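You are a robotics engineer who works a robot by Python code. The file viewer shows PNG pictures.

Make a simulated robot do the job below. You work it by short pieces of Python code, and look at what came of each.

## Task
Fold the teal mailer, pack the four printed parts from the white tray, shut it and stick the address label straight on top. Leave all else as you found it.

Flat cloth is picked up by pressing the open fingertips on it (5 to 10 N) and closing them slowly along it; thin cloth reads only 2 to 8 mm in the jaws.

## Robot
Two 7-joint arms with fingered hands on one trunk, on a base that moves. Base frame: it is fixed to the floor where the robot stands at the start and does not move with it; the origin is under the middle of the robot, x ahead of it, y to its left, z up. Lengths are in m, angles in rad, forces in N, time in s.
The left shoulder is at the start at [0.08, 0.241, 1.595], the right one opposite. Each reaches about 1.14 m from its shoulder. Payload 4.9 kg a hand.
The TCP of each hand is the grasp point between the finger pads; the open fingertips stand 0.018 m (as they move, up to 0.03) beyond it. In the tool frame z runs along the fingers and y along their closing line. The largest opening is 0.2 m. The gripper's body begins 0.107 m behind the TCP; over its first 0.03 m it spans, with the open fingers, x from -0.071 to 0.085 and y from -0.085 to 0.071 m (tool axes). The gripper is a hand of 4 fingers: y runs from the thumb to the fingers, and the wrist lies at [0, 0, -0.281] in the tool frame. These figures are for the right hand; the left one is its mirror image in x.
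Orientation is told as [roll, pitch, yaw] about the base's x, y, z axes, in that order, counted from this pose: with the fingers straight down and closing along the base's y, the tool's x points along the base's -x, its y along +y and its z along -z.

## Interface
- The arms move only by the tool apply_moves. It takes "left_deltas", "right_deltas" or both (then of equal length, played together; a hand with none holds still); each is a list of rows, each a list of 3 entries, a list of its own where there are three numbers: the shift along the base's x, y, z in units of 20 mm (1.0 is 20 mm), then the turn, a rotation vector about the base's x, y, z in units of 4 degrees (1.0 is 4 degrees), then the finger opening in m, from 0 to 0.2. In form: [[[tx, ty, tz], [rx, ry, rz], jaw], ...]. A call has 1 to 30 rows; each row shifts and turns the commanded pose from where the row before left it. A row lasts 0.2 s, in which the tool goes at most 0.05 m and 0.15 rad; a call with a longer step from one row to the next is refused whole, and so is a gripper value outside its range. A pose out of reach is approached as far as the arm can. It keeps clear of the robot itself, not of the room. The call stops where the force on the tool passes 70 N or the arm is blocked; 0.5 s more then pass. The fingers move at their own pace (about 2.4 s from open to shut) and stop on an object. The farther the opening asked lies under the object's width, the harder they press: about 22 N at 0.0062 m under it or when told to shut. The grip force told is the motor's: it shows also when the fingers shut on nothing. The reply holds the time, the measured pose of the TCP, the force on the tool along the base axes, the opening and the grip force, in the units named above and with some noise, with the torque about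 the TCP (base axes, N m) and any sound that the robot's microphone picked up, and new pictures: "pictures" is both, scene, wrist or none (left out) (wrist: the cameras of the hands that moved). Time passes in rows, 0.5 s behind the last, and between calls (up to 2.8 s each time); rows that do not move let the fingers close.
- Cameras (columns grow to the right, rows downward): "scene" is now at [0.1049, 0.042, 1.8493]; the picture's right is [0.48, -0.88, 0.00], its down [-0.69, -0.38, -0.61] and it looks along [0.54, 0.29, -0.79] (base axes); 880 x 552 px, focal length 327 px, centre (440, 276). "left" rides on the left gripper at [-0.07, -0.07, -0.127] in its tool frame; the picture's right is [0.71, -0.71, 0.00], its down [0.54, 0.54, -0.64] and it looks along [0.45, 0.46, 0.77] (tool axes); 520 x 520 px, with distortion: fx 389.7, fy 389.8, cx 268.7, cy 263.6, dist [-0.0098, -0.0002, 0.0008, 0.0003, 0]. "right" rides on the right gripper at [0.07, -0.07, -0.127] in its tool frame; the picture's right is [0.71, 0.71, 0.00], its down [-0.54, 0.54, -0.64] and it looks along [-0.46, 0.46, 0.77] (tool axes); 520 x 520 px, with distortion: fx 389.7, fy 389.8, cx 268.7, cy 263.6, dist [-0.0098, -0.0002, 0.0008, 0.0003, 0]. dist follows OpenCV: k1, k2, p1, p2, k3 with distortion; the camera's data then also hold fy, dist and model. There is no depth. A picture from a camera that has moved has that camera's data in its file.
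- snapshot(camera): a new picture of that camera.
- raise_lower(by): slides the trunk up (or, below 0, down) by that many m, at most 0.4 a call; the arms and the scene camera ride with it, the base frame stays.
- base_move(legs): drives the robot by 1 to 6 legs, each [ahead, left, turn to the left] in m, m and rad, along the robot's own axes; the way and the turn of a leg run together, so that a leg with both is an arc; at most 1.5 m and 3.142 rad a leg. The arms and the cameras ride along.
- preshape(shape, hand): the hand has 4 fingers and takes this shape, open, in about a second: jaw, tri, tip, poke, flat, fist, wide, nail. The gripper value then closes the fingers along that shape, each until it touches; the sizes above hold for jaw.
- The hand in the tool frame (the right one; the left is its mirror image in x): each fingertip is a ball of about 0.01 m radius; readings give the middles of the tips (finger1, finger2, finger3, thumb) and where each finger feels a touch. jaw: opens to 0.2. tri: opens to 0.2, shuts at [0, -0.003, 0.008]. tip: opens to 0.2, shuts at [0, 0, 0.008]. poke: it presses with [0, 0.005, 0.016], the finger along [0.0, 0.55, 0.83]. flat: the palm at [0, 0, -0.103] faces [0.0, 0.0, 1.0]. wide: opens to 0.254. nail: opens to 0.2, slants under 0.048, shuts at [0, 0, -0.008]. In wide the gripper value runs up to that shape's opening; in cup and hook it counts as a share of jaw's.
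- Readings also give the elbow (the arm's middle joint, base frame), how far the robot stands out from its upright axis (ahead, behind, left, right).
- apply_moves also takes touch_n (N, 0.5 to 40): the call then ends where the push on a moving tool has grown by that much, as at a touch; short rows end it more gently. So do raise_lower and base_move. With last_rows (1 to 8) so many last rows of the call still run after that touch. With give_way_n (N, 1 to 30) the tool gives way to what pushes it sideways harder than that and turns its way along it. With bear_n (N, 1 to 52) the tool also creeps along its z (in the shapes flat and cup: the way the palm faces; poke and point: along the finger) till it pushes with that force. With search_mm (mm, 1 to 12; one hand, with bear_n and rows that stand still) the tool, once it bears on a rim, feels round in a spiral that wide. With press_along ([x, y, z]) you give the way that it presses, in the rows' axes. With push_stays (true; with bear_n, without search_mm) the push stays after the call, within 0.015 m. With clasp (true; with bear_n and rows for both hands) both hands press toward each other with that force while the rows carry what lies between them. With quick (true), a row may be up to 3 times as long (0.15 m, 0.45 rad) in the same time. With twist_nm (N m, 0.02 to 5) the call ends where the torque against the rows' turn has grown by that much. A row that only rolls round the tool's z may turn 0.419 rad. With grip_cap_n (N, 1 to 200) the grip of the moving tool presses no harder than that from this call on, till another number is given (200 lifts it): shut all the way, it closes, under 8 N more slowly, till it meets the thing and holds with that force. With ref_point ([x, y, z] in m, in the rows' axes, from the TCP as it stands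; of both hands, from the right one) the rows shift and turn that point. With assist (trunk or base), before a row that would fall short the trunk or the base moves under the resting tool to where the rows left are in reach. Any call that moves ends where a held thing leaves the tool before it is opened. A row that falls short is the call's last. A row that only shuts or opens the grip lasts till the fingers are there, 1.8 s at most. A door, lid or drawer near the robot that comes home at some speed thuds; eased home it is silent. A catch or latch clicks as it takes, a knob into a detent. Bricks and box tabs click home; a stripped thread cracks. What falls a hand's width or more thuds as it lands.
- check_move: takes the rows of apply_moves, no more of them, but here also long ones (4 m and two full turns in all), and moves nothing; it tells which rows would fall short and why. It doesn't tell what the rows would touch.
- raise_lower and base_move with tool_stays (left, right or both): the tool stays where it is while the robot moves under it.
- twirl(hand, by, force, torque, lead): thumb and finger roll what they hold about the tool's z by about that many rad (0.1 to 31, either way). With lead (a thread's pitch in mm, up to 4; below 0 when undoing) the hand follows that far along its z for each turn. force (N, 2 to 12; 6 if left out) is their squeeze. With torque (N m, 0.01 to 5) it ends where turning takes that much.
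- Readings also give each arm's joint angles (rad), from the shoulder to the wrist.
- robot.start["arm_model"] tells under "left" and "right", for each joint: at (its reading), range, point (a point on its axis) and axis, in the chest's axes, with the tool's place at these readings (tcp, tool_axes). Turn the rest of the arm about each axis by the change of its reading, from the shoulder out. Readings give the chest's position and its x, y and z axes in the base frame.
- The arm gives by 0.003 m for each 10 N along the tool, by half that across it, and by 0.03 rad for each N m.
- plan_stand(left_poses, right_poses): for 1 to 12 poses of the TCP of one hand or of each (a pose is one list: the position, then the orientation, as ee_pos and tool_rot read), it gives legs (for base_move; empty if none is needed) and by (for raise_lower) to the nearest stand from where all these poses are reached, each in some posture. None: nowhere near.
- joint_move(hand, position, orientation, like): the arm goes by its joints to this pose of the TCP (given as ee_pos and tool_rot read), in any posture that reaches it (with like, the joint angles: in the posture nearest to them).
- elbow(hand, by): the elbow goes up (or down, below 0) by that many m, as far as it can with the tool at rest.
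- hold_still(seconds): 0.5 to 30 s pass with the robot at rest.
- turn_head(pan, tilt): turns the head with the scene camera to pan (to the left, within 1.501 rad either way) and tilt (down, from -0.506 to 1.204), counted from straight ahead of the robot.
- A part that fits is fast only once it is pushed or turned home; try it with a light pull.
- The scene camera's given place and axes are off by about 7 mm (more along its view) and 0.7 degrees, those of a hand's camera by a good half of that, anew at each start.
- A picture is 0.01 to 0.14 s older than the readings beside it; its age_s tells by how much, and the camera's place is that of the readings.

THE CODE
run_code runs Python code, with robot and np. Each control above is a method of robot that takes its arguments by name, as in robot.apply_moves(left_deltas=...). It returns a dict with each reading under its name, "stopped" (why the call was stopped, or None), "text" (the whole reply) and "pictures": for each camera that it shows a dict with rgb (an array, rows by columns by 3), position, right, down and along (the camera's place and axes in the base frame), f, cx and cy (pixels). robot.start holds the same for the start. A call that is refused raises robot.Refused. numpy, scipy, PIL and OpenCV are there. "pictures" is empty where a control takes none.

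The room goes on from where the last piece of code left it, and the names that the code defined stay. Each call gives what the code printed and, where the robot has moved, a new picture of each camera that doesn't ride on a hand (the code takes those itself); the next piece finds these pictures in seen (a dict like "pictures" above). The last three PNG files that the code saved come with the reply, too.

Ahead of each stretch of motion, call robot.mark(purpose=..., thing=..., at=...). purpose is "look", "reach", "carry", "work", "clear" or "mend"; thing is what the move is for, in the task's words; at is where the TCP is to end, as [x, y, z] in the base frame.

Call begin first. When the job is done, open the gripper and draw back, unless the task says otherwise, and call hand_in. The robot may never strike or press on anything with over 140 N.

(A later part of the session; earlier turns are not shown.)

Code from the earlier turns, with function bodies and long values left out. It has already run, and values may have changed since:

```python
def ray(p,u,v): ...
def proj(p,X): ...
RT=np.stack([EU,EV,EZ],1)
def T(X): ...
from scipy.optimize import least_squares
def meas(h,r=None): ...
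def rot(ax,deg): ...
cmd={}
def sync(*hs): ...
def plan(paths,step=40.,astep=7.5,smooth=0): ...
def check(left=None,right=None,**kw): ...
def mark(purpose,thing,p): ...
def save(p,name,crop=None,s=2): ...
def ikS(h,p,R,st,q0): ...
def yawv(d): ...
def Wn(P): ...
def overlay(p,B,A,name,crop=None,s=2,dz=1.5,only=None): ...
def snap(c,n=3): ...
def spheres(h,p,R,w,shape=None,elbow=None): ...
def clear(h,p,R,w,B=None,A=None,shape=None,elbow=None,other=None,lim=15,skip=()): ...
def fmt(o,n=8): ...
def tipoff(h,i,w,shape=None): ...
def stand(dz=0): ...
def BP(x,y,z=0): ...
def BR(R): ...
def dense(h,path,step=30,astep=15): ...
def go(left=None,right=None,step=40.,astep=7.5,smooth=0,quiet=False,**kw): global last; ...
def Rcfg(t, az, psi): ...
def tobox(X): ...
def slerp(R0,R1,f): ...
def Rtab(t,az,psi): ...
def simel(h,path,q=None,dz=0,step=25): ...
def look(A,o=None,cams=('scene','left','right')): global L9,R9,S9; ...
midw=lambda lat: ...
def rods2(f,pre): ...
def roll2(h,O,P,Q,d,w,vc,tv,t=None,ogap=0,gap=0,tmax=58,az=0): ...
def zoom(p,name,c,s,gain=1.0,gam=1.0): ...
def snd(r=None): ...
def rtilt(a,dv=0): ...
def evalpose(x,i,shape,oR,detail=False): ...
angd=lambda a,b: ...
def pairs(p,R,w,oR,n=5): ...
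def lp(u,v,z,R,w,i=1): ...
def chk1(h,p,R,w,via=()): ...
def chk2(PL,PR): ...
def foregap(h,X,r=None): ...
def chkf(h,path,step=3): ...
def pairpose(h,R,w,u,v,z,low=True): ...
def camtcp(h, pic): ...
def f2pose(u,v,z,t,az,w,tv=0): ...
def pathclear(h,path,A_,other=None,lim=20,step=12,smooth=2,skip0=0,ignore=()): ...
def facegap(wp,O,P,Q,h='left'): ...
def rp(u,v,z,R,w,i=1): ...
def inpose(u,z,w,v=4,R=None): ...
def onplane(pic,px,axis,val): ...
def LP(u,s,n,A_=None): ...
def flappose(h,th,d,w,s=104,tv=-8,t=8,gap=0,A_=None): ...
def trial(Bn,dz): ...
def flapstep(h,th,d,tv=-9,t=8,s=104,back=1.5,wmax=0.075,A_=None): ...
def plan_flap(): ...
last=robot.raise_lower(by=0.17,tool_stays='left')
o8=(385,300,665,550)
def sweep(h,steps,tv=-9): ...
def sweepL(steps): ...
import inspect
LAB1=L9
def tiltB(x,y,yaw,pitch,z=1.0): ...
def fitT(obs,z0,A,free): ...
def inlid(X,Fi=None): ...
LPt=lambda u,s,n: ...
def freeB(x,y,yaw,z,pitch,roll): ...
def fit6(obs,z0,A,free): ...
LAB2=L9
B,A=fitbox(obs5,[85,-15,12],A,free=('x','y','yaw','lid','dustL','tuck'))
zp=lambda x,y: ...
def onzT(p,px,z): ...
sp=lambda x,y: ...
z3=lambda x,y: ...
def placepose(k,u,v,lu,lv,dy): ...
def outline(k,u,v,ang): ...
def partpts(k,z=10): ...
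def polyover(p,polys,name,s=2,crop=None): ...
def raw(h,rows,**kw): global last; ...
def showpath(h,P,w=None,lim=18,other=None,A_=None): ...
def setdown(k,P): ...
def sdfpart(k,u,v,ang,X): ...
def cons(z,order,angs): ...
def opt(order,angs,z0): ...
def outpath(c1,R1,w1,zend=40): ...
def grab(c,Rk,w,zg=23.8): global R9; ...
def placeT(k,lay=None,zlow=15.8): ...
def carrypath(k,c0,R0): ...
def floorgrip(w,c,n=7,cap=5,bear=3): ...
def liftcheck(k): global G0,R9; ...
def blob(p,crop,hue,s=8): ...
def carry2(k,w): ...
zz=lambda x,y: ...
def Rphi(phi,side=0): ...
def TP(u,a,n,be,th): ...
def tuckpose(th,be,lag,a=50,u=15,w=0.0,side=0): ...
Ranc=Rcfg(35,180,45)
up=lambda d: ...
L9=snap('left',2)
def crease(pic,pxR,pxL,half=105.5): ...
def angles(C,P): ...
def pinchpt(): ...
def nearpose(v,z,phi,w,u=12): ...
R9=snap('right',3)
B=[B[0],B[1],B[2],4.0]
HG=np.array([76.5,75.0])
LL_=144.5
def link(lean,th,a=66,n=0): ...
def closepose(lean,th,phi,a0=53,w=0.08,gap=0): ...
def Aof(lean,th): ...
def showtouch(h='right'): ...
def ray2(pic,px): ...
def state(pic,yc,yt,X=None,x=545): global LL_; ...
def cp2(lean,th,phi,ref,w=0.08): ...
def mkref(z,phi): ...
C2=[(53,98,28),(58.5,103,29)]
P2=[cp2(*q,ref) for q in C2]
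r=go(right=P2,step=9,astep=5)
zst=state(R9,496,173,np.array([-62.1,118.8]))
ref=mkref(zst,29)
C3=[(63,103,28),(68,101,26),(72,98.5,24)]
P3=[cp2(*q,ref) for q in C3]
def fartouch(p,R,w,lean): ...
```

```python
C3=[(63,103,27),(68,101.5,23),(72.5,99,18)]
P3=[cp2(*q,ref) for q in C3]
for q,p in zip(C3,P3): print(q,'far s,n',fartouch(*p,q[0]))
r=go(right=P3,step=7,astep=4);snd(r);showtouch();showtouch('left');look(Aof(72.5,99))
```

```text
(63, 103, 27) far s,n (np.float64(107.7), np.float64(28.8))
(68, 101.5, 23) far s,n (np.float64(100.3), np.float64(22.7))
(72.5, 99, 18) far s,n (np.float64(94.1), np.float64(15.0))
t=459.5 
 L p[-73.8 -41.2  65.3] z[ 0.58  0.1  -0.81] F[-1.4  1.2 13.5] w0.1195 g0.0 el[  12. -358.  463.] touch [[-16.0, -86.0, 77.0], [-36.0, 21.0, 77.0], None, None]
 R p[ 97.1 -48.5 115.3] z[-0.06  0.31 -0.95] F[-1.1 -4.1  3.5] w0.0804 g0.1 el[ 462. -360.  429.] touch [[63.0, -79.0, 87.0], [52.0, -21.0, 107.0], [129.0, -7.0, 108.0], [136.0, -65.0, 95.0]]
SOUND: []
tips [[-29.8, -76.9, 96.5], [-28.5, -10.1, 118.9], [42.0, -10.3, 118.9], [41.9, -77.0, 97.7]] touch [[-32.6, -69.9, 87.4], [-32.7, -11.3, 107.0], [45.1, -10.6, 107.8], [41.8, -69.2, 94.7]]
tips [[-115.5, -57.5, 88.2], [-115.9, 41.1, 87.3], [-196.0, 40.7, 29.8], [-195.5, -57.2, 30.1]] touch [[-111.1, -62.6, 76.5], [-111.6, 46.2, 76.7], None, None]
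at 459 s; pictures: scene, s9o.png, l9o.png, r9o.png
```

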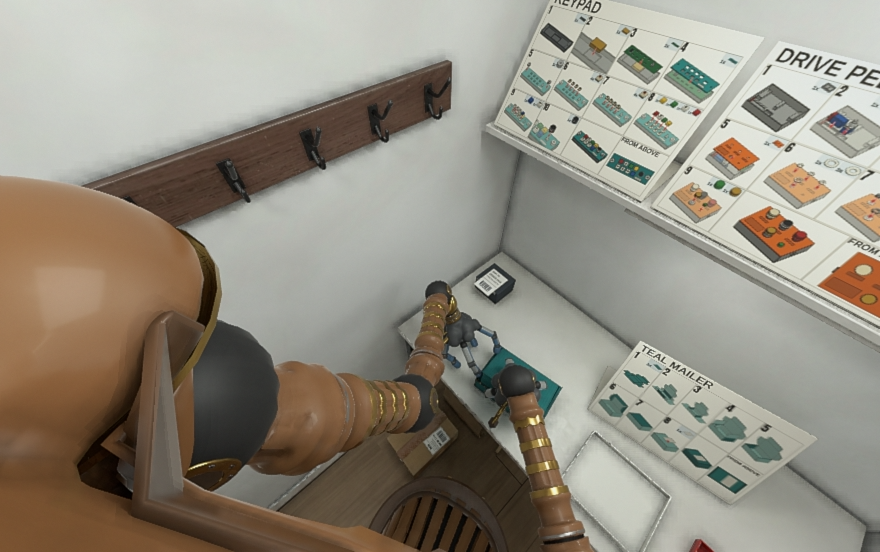

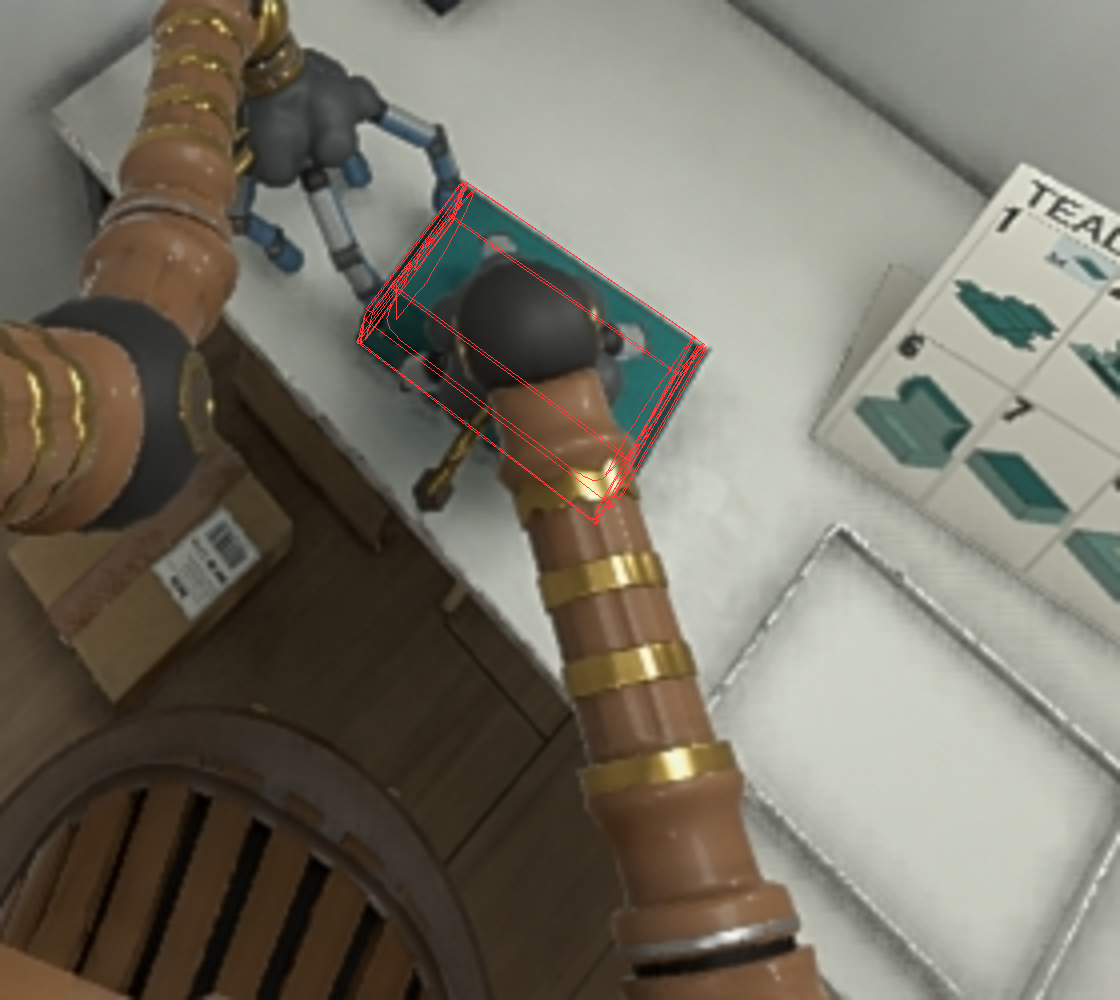

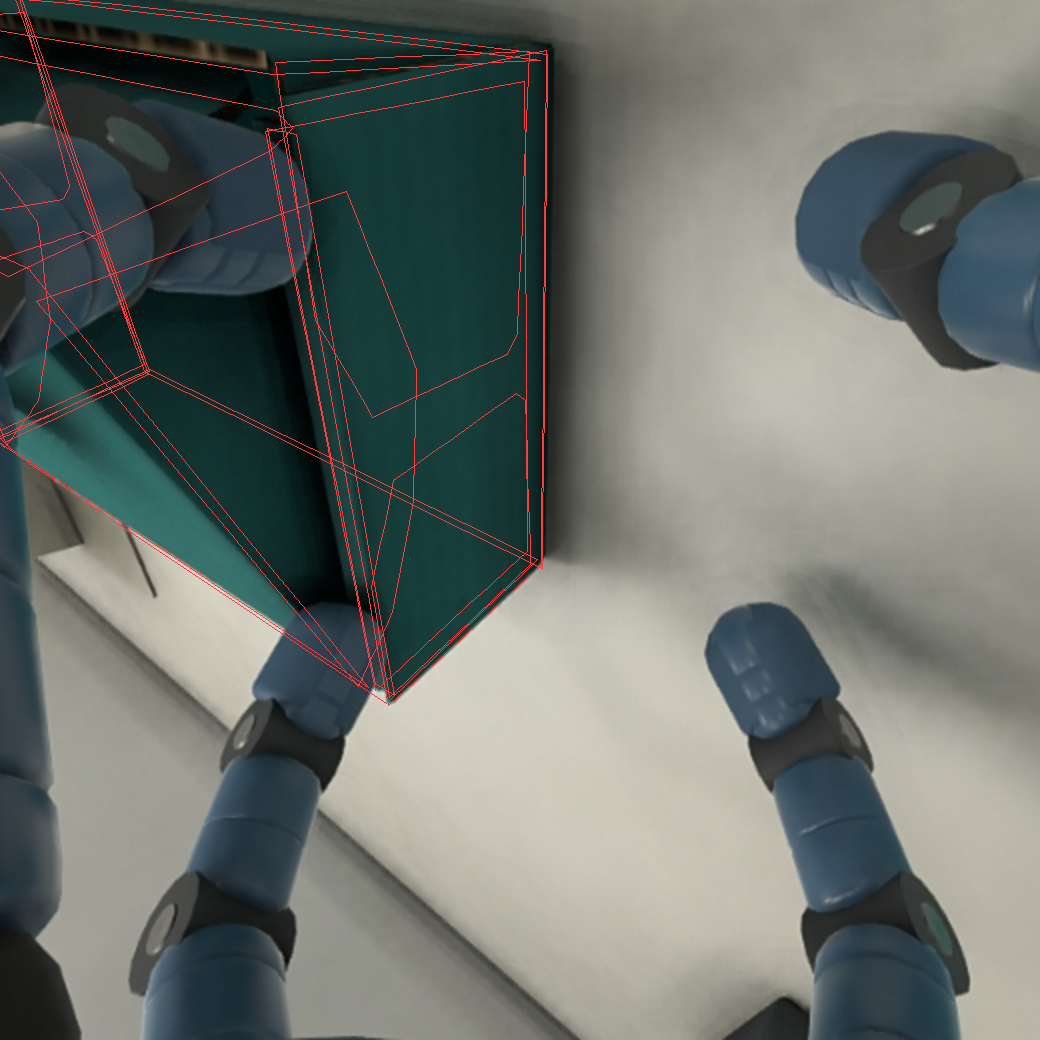

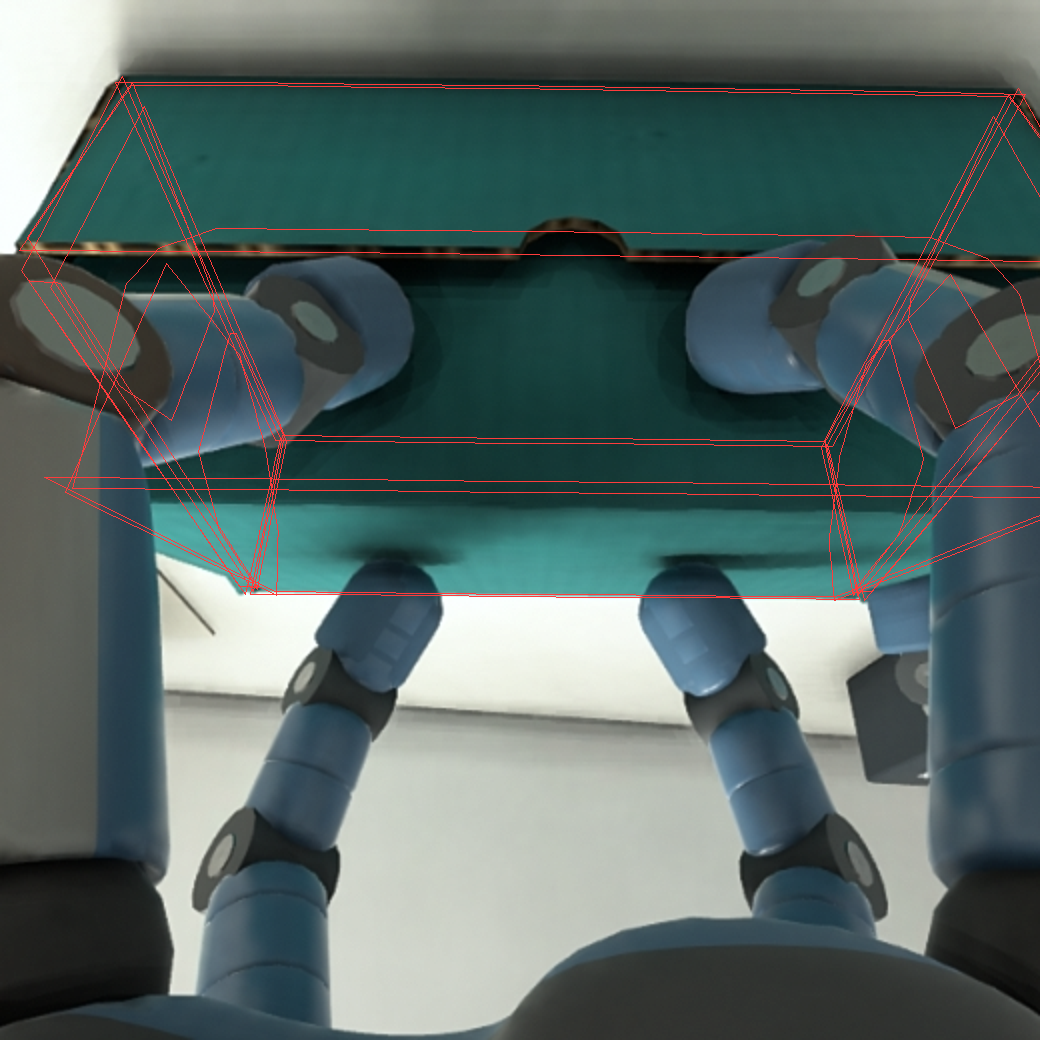

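```python
def farpose(v,z,phi,w=0.08,u=8):
    R=Rphi(phi);o=(R@tipoff('right',1,w)+R@tipoff('right',2,w))/2;return (BP(u,v,z)-o,R,w)
P4=[farpose(-22,116,15),farpose(-32,106.5,13),farpose(-40,96,12),farpose(-42,92,12)]
mark('work','lid of the teal mailer: press it home',farpose(-42,86,12)[0])
r=go(right=P4,step=5,astep=3,smooth=1,touch_n=7);snd(r);showtouch()
if not r['stopped']:
    r=raw('right',[([0,0,-1.5],0.08)]*9,touch_n=5);snd(r);showtouch()
showtouch('left');look(Aof(90,86))
```

```text
t=462.0 
 L p[-73.8 -41.2  65. ] z[ 0.58  0.1  -0.81] F[-1.6  0.6 12.2] w0.1196 g0.0 el[  14. -360.  461.] touch [[-17.0, -86.0, 77.0], [-36.0, 21.0, 76.0], None, None]
 R p[103.7 -78.5  92.9] z[-0.04  0.21 -0.98] F[-0.7  0.1  1.8] w0.0799 g0.0 el[ 462. -360.  429.] touch [None, [60.0, -53.0, 81.0], [136.0, -39.0, 81.0], None]
SOUND: []
tips [[-27.8, -109.7, 75.8], [-26.9, -41.4, 93.0], [43.4, -41.1, 92.6], [42.8, -109.7, 78.7]] touch [None, [-30.7, -43.7, 80.7], [46.5, -43.9, 80.9], None]
stopped: stopped in row 8 (right hand): the force on the tool changed by as much as was asked; the commanded pose now lies on the row's line, as far along as the tool got {'stopped in row 8 (right hand)': "the force on the tool changed by as much as was asked; the commanded pose now lies on the row's line, as far along as the tool got"}
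t=464.1 stopped in row 8 (right hand): the force on the tool changed by as much as 
 L p[-73.5 -41.7  65.5] z[ 0.58  0.11 -0.81] F[-1.   0.3 12.2] w0.1196 g0.1 el[  10. -361.  463.] touch [[-17.0, -86.0, 78.0], [-35.0, 20.0, 77.0], None, None]
 R p[103.6 -78.8  84.9] z[-0.04  0.21 -0.98] F[0.7 0.1 3.2] w0.0790 g0.1 el[ 464. -356.  427.] touch [None, [60.0, -52.0, 73.0], [135.0, -39.0, 73.0], None]
SOUND: []
tips [[-27.9, -110.0, 67.7], [-27.3, -40.9, 83.6], [42.6, -41.9, 84.8], [42.7, -109.9, 70.6]] touch [None, [-31.0, -43.3, 72.5], [45.9, -43.7, 72.6], None]
tips [[-115.1, -58.7, 88.2], [-115.7, 40.4, 87.8], [-195.7, 40.5, 30.3], [-195.4, -57.4, 30.0]] touch [[-112.1, -63.0, 77.6], [-111.0, 45.2, 76.8], None, None]
at 464 s; pictures: scene, s9o.png, l9o.png, r9o.png
```

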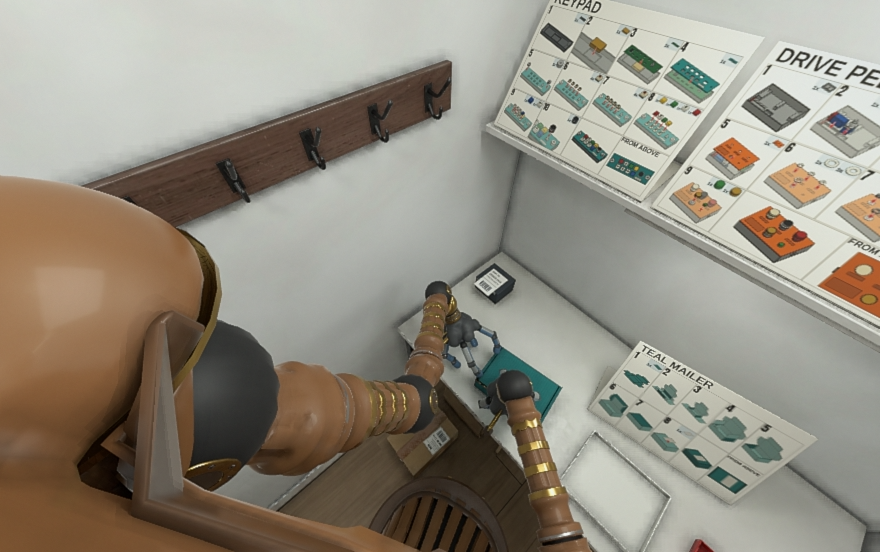

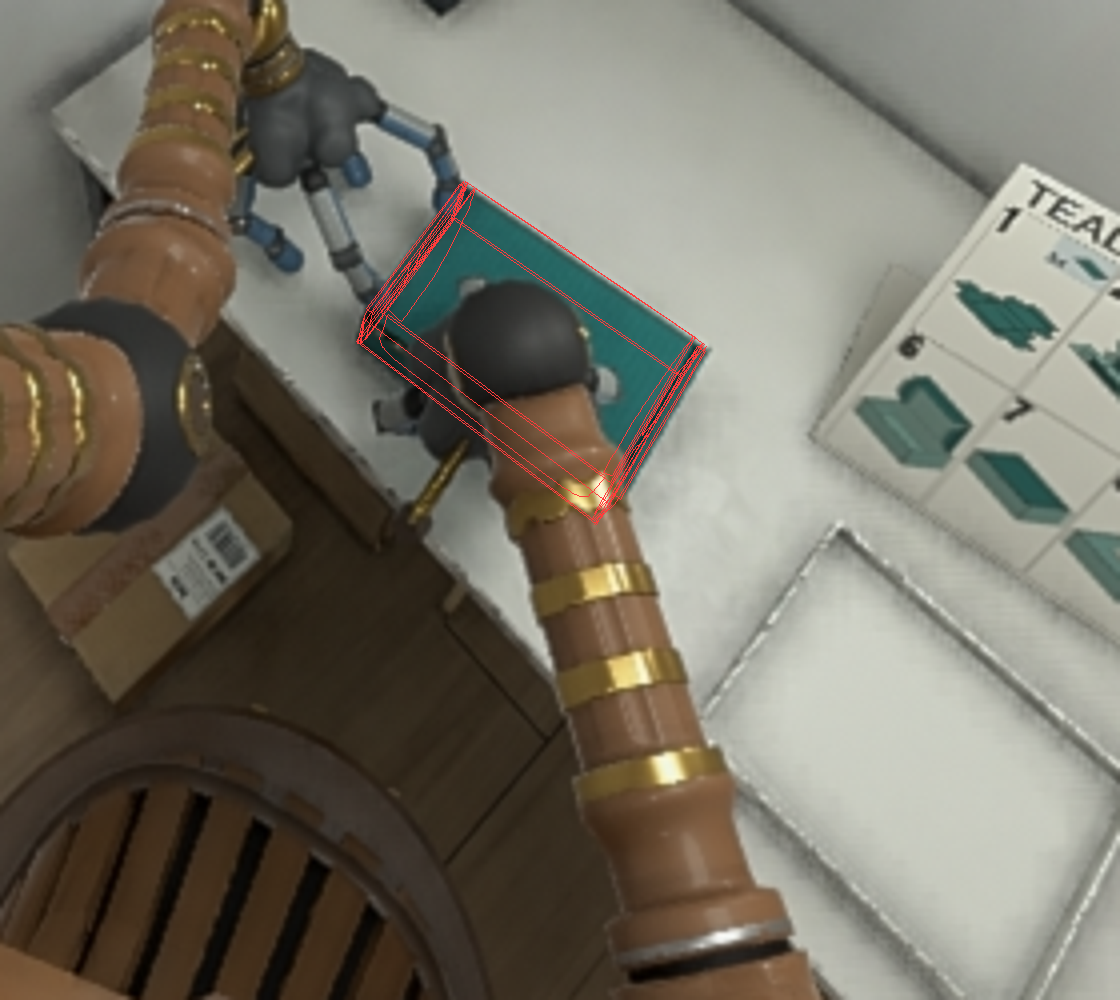

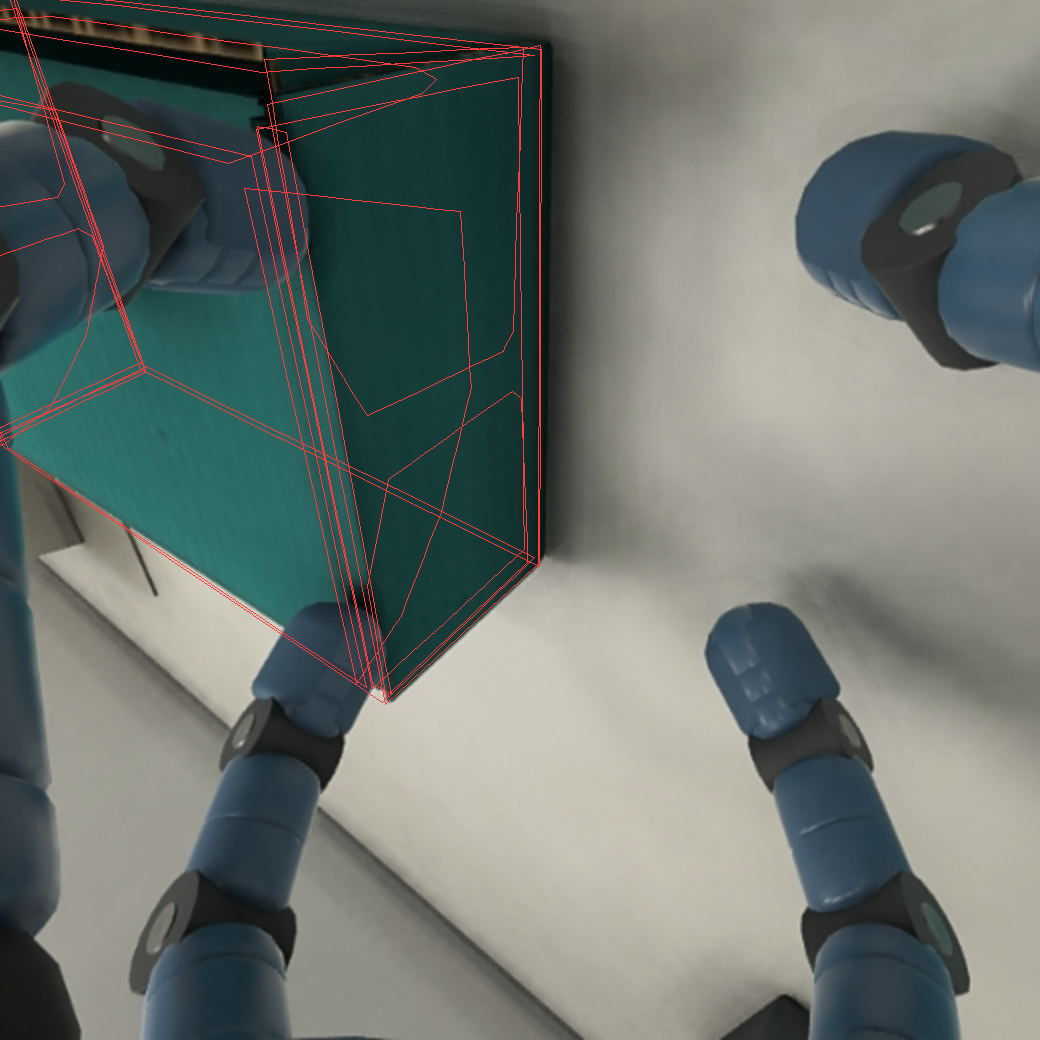

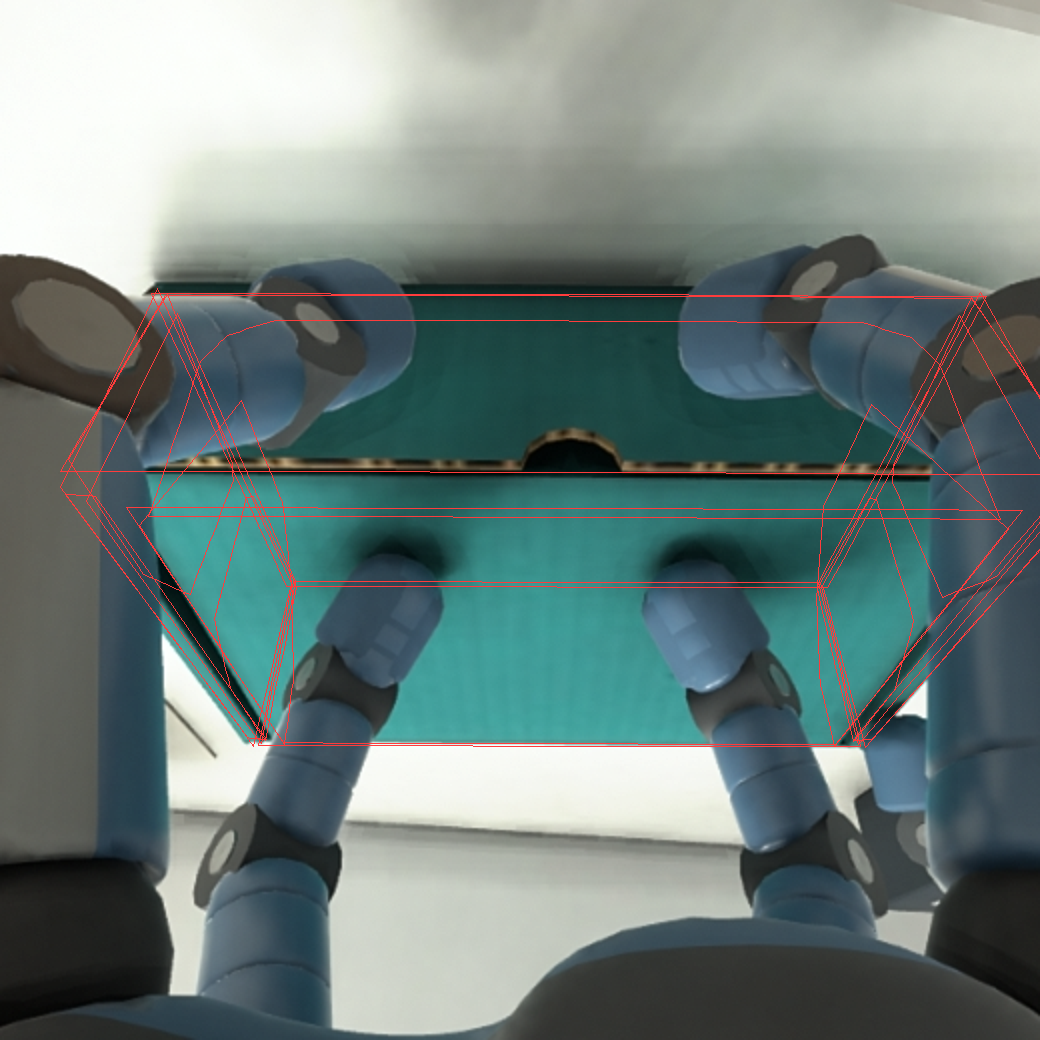

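```python
SL=snap('scene',8);zoom(SL,'z1.png',(465,255,525,312),16,1.15,0.85)
zoom(LAB1,'z2.png',(280,270,500,470),5,1.3,0.75)
zoom(LAB2,'z3.png',(260,410,440,520),6,1.5,0.65)
```

```text
at 464 s; pictures: z1.png, z2.png, z3.png
```

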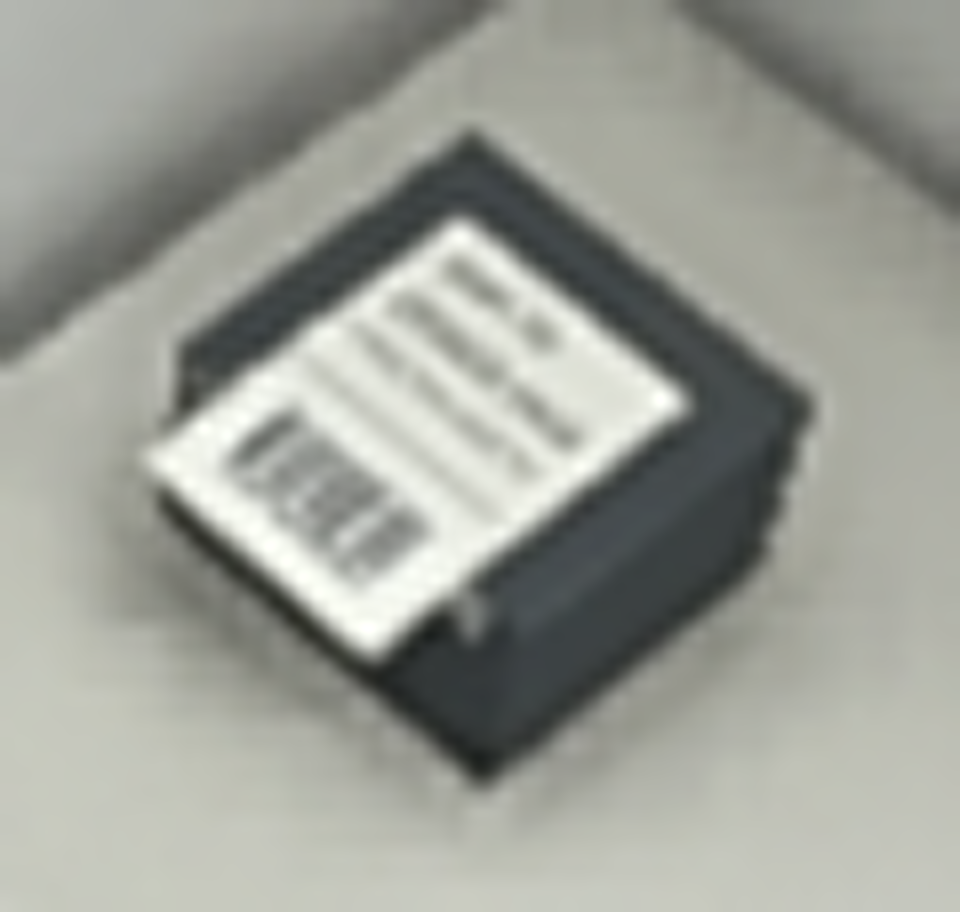

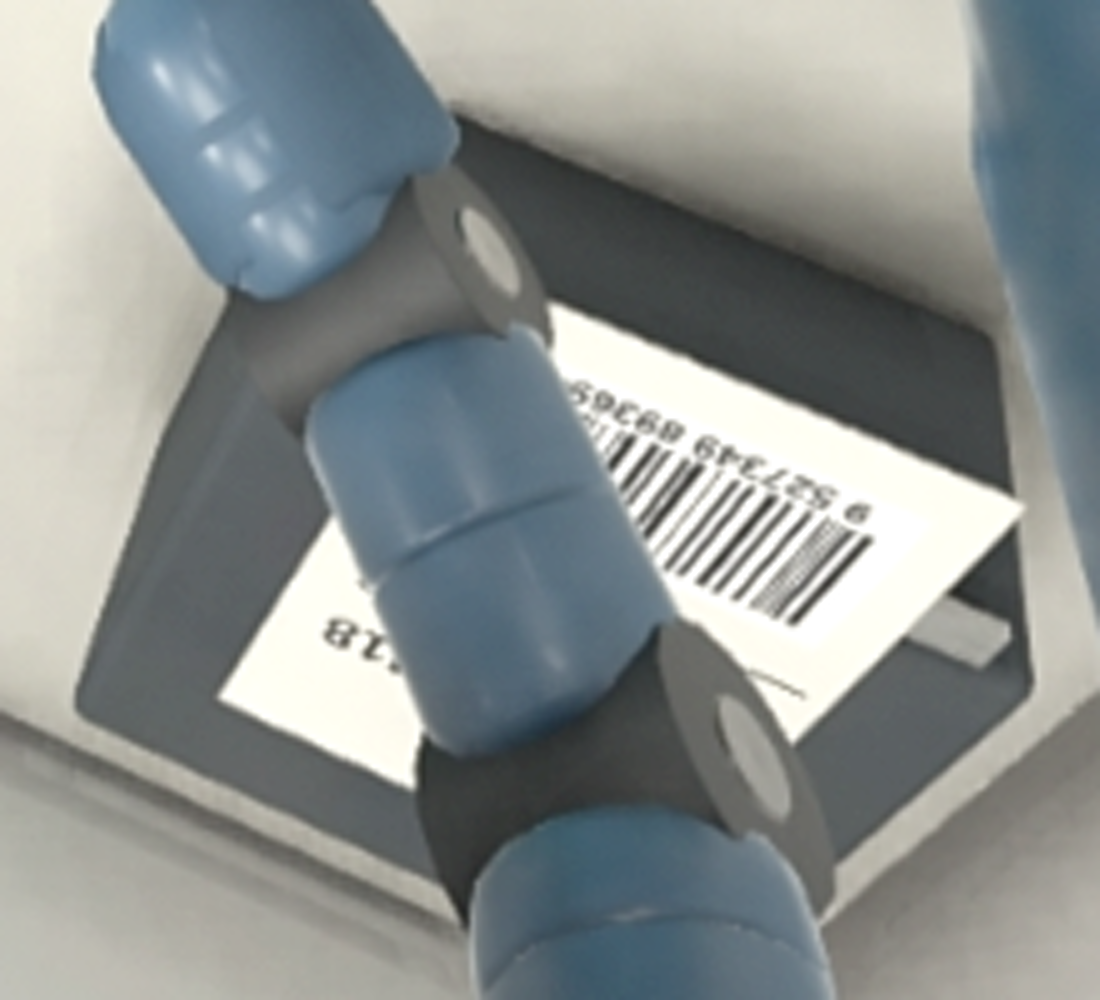

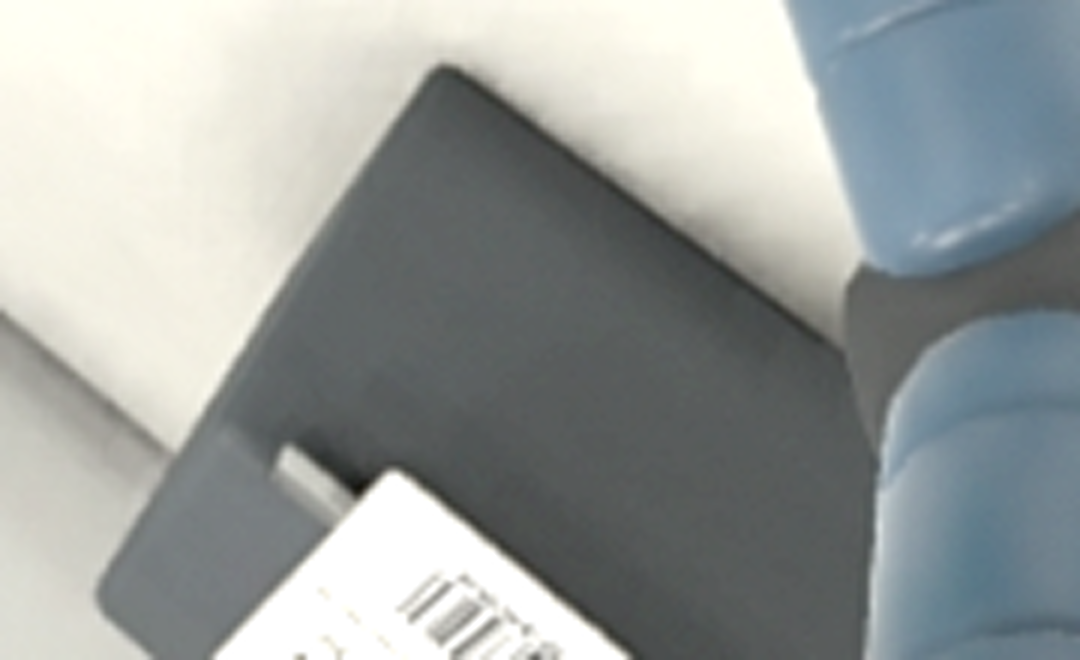

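```python
LOBS=[(SL,(465,255),16,{'FL':(140,462),'FR':(375,662),'BR':(695,403),'BL':(460,217)}),(LAB1,(280,270),5,{'FL':(1025,508),'BR':(218,697)}),(LAB2,(260,410),6,{'FR':(390,466)})]
SG={'FL':(-1,-1),'FR':(1,-1),'BR':(1,1),'BL':(-1,1)}
def labpts(z):
    R=rot([0,0,1],z[3])@rot([1,0,0],z[6] if len(z)>6 else 0);return {k:np.array(z[:3])+R@[s[0]*z[4]/2,s[1]*z[5]/2,0] for k,s in SG.items()}
def fitlab(obs,z0,fix={}):
    def un(z):
        z=np.array(z)
        for i,v in fix.items(): z[i]=v
        return z
    def f(z):
        P_=labpts(un(z));o=[]
        for p,org,s,d in obs:
            for k,px in d.items(): o+=list(proj(p,Wn(P_[k]))-(np.array(org[:2])+np.array(px)/s))
        return np.array(o)
    s=least_squares(f,z0,loss='soft_l1');z=un(s.x);print('centre',z[:3].round(1),'yaw %.1f size %.1f x %.1f'%tuple(z[3:6]),z[6:].round(1),np.linalg.norm(s.fun.reshape(-1,2),axis=1).round(1));return z
ZL=fitlab(LOBS,[-260,230,88,0,80,125]);fitlab(LOBS,[-260,230,88,0,80,125,0]);print({k:v.round(1) for k,v in labpts(ZL).items()})
def tri(obs):
    A_=np.zeros((3,3));b=np.zeros(3)
    for p,org,s,px in obs:
        o,d=ray(p,org[0]+px[0]/s,org[1]+px[1]/s);o=T(o)*1000;d=d@RT;d=d/np.linalg.norm(d);M=np.eye(3)-np.outer(d,d);A_+=M;b+=M@o
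    return np.linalg.solve(A_,b).round(1)
s_,a_,b_=(SL,(465,255),16),(LAB1,(280,270),5),(LAB2,(260,410),6)
print('disp top BR',tri([s_+((815,403),),a_+((78,712),),b_+((97,598),)]),'top FL',tri([s_+((178,348),),a_+((1032,688),)]),'bot FR',tri([s_+((482,790),),b_+((443,62),)]),'bot FL',onzT(LAB1,(280+995/5,270+335/5),0).round(1))
print('bar right end',tri([s_+((472,632),),b_+((282,455),)]),'bar left end',onzT(LAB1,(280+1008/5,270+640/5),ZL[2]-1).round(1),onzT(LAB1,(280+982/5,270+668/5),ZL[2]-1).round(1))
```

```text
centre [-254.5  223.7   72.7] yaw 0.6 size 76.6 x 115.1 [] [0.7 0.4 0.1 0.6 0.2 0.1 0.1]
centre [-254.4  223.    73.2] yaw 0.5 size 76.6 x 113.9 [0.5] [0.7 0.4 0.2 0.6 0.2 0.1 0.1]
{'FL': array([-292.2,  165.8,   72.7]), 'FR': array([-215.6,  166.6,   72.7]), 'BR': array([-216.8,  281.6,   72.7]), 'BL': array([-293.4,  280.8,   72.7])}
disp top BR [-196.6  304.4   72.7] top FL [-312.8  197.1   71.8] bot FR [-196.1  197.2    2.8] bot FL [-311.4  197.7    0. ]
bar right end [-204.7  188.6   73.2] bar left end [-304.5  190.7   71.7] [-304.9  198.    71.7]
at 464 s; pictures: none, as the robot has not moved
```

```python
def Rlab(p,yaw,roll=180): return rot([0,0,1],yaw)@rot([1,0,0],90-p)@Rtab(0,0,45+roll)
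LP_=labpts(ZL);LFm=(LP_['FL']+LP_['FR'])/2;ldir=yawv(90+ZL[3])
def pinchL(X,R,w): return (np.array(X)-R@[0,0,7],R,w)
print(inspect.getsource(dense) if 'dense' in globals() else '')
pa=meas('left');
for dz in (-0.10,-0.16,-0.22):
  for sgn in (1,-1):
    Rg=Rlab(12,ZL[3]);grip=pinchL(LFm+ldir*10,Rg,0.03);pre=(grip[0]-ldir*60+[0,0,5],Rg,0.03)
    mid1=(pa[0]+[-40,0,70],pa[1]@rot([0,0,1],sgn*40),0.06);
    Rm=slerp(Ranc,Rlab(12,ZL[3],0),0.55)@rot([0,0,1],sgn*110)
    mid2=(np.array([-180,10,160.]),Rm,0.04)
    print(dz,sgn,end=' ');q=simel('left',[mid1,mid2,pre,grip],dz=dz)
    e,q,el,wr=ikS('left',grip[0],grip[1],stand(dz),q);print('   grip',q,el,wr)
    Rq=Rlab(21,B[2]);pl=pinchL(BP(0,-47,111),Rq,0)
    cs=cmd['left'];cmd['left']=list(grip);print('   ',end='');q=simel('left',[(grip[0]+[0,-40,50],Rg,0),(np.array([-60,10,150.]),Rq,0),pl],q=q,dz=dz);cmd['left']=cs
    e,q,el,wr=ikS('left',pl[0],pl[1],stand(dz),q);print('   place',q,el,wr,fmt(clear('left',*pl,None,None,None,el,None,lim=60),5))
```

```text
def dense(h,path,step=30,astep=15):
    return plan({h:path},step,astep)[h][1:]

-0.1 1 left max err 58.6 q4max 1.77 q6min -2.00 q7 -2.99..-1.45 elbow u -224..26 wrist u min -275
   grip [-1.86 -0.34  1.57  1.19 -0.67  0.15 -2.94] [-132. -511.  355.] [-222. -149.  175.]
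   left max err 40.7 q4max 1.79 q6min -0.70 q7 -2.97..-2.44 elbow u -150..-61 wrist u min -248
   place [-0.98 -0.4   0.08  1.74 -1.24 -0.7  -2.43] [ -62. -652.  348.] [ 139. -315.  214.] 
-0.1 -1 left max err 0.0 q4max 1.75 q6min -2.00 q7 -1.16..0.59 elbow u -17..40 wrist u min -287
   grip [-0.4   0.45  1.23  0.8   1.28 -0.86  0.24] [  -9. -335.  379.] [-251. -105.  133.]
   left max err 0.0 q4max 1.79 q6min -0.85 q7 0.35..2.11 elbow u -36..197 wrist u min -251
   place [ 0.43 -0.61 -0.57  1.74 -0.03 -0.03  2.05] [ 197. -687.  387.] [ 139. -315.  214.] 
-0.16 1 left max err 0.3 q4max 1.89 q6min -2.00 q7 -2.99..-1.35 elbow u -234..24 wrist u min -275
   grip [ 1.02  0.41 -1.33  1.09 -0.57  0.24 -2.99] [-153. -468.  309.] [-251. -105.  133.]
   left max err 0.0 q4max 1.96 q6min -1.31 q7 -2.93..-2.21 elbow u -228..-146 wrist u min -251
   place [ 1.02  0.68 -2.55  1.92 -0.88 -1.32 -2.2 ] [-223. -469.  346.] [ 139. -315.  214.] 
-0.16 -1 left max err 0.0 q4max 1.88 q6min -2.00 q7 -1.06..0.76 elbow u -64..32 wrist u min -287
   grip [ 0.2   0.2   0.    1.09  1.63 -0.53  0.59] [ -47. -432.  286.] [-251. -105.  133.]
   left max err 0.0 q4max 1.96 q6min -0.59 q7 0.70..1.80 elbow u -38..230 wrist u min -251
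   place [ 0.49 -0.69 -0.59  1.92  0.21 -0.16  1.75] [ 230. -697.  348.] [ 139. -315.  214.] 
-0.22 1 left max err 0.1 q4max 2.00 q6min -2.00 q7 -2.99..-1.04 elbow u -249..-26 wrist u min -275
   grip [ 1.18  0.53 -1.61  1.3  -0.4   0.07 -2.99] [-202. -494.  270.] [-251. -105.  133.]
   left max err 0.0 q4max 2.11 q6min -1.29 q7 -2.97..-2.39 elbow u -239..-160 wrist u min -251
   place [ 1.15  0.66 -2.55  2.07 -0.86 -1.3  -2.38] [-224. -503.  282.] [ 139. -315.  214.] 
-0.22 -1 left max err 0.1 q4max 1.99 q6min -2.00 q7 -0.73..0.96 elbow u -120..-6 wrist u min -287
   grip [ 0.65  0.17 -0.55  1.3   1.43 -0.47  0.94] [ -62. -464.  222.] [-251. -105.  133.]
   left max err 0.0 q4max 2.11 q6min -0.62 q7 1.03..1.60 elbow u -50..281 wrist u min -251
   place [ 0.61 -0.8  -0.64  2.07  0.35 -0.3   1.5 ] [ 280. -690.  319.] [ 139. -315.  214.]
at 464 s; pictures: none, as the robot has not moved
```

```python
Ac={**A,'back':88,'lid':93,'tuck':89,'dustL':95,'dustR':92}
sync('left');cmd['left'][2]=0.12;l0=cmd['left'][0].copy();r0=cmd['right'][0].copy();Rr0=cmd['right'][1]
Z=lambda a:rot([0,0,1],a)
def Rtilt(t,az,roll): return Rtab(t,az,45+B[2]*0)@Z(roll)
LW=[(l0+[-5,0,24],Ranc,0.12,10),(np.array([-125,-45,128.]),Rtab(42,228,50)@Z(-35),0.05),(np.array([-180,-15,150.]),Rtab(54,262,45)@Z(-110),0.035),(np.array([-232,40,135.]),Rlab(26,ZL[3]+3),0.035)]
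Rw=Rcfg(20,-30,135)
RW=[(r0+[0,0,18],Rr0,0.08,8),(BP(55,-62,140),slerp(Rr0,Rw,0.35),0.05),(BP(135,-25,165),slerp(Rr0,Rw,0.7),0.03),(BP(200,15,165),Rw,0.03)]
print(angd(LW[2][1],LW[3][1]),angd(LW[1][1],LW[2][1]),angd(LW[0][1],LW[1][1]))
seq=plan({'left':LW,'right':RW},30,8,2)
for sl,sr in zip(seq['left'],seq['right']):
    print(sl[0].round(),(sl[0]+sl[1]@[0,0,-281]).round(),fmt(clear('left',*sl,B,Ac,None,None,spheres('right',*sr)[0],lim=30),4),'|',fmt(clear('right',*sr,B,Ac,lim=15),3))
check(left=LW,right=RW,step=30,astep=8)
```

```text
69.2784851203413 64.85662639293135 32.545072136536064
[-73. -42.  66.] [-235.  -72.  293.] f1t-topL:-1 f1t-outL:-1 f2t-topL:-1 f2t-outL:-1 | f3t-lid:-2 f2t-lid:-1 f3d-lid:9
[-75. -42.  74.] [-236.  -72.  302.] f1t-outL:7 f1t-topL:7 f2t-outL:7 f2t-topL:7 | f3t-lid:4 f2t-lid:5 f3d-lid:15
[-77. -42.  81.] [-237.  -71.  311.] f1t-outL:15 f1t-topL:15 f2t-outL:15 f2t-topL:15 | f3t-lid:11 f2t-lid:11
[-81. -42.  89.] [-240.  -71.  320.] f2t-outL:23 f2t-topL:23 f1t-outL:23 f1t-topL:23 | 
[-88. -42.  97.] [-245.  -95.  324.]  | f4t-front:15
[-97. -43. 105.] [-250. -119.  328.]  | 
[-106.  -44.  113.] [-253. -142.  332.]  | 
[-115.  -44.  120.] [-253. -164.  334.]  | 
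[-124.  -44.  126.] [-250. -183.  335.]  | 
[-131.  -41.  130.] [-252. -195.  332.]  | 
[-137.  -38.  133.] [-253. -204.  328.]  | 
[-143.  -35.  135.] [-251. -213.  324.]  | 
[-149.  -32.  138.] [-247. -221.  321.]  | 
[-156.  -28.  140.] [-243. -228.  318.]  | 
[-162.  -25.  143.] [-236. -233.  316.]  | 
[-168.  -22.  145.] [-229. -237.  315.]  | 
[-174.  -18.  147.] [-221. -239.  314.]  | 
[-180.  -14.  148.] [-212. -239.  314.]  | 
[-186.   -9.  148.] [-216. -239.  307.]  | 
[-192.   -3.  147.] [-218. -237.  299.]  | 
[-197.    3.  145.] [-220. -235.  292.]  | 
[-203.    9.  143.] [-221. -233.  285.]  | 
[-209.   16.  142.] [-222. -230.  278.]  | 
[-215.   22.  140.] [-221. -226.  272.]  | 
[-220.   28.  138.] [-220. -222.  267.]  | 
[-226.   34.  137.] [-218. -217.  262.]  | 
[-232.   40.  135.] [-216. -212.  258.]  | 
26 rows: every row is in reach
left fingertips at the last pose, as now bent (base frame): [[0.677, 0.721, 1.02], [0.636, 0.707, 0.93], [0.668, 0.614, 0.932], [0.708, 0.628, 1.02]]
right fingertips at the last pose, as now bent (base frame): [[0.764, 0.195, 1.012], [0.828, 0.224, 1.023], [0.858, 0.164, 1.003], [0.796, 0.135, 0.991]]
at 464 s; pictures: scene
```

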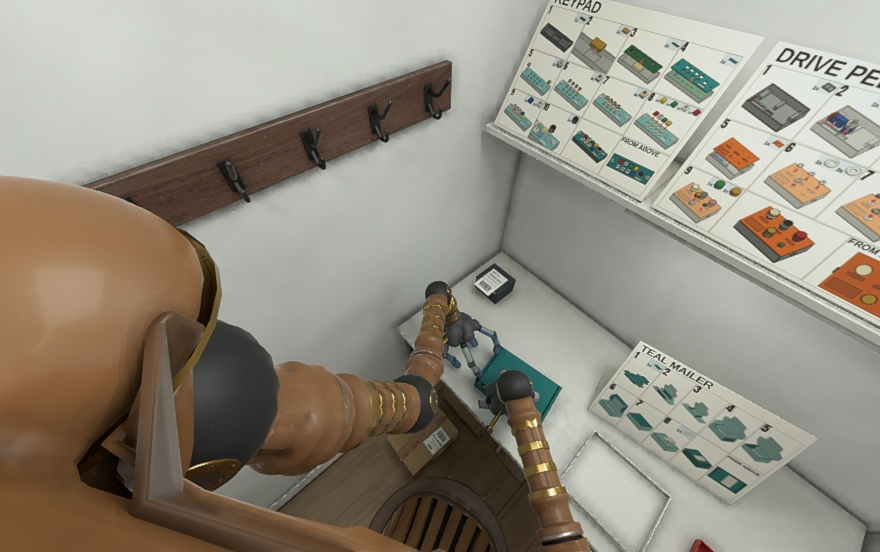

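```python
mark('clear','teal mailer',RW[0][0])
r=go(left=LW[:1],right=RW[:1],quiet=True)
mark('reach','address label',LFm+ldir*3)
r=go(left=LW[1:],right=RW[1:],step=30,astep=8,smooth=2);snd(r)
print(last['left_joint angles'])
S9=snap('scene',4);overlay(S9,B,Ac,'s9o.png',o8,4);L9=snap('left',3);polyover(L9,[np.array(list(LP_.values()))],'l9.png');R9=snap('right',2);save(R9,'r9.png',None,2)
```

```text
! left off cmd by [ 1.6  0.9 -5.7] deg 0.8
t=470.4 
 L p[-231.6   39.4  129.7] z[-0.04  0.9  -0.43] F[-0.4 -0.6  0.5] w0.0350 g0.1 el[ -11. -528.  425.] 
 R p[276.6  46.3 164.4] z[-0.32  0.11 -0.94] F[-0.1  0.2 -0.5] w0.0292 g0.0 el[ 514. -376.  429.] 
  ! left off cmd by [ 0.4 -0.6 -5.3] deg 1.1
SOUND: []
[-0.567, -0.054, 0.789, 1.276, 1.292, -0.518, 0.899]
at 470 s; pictures: scene, s9o.png, l9.png, r9.png
```

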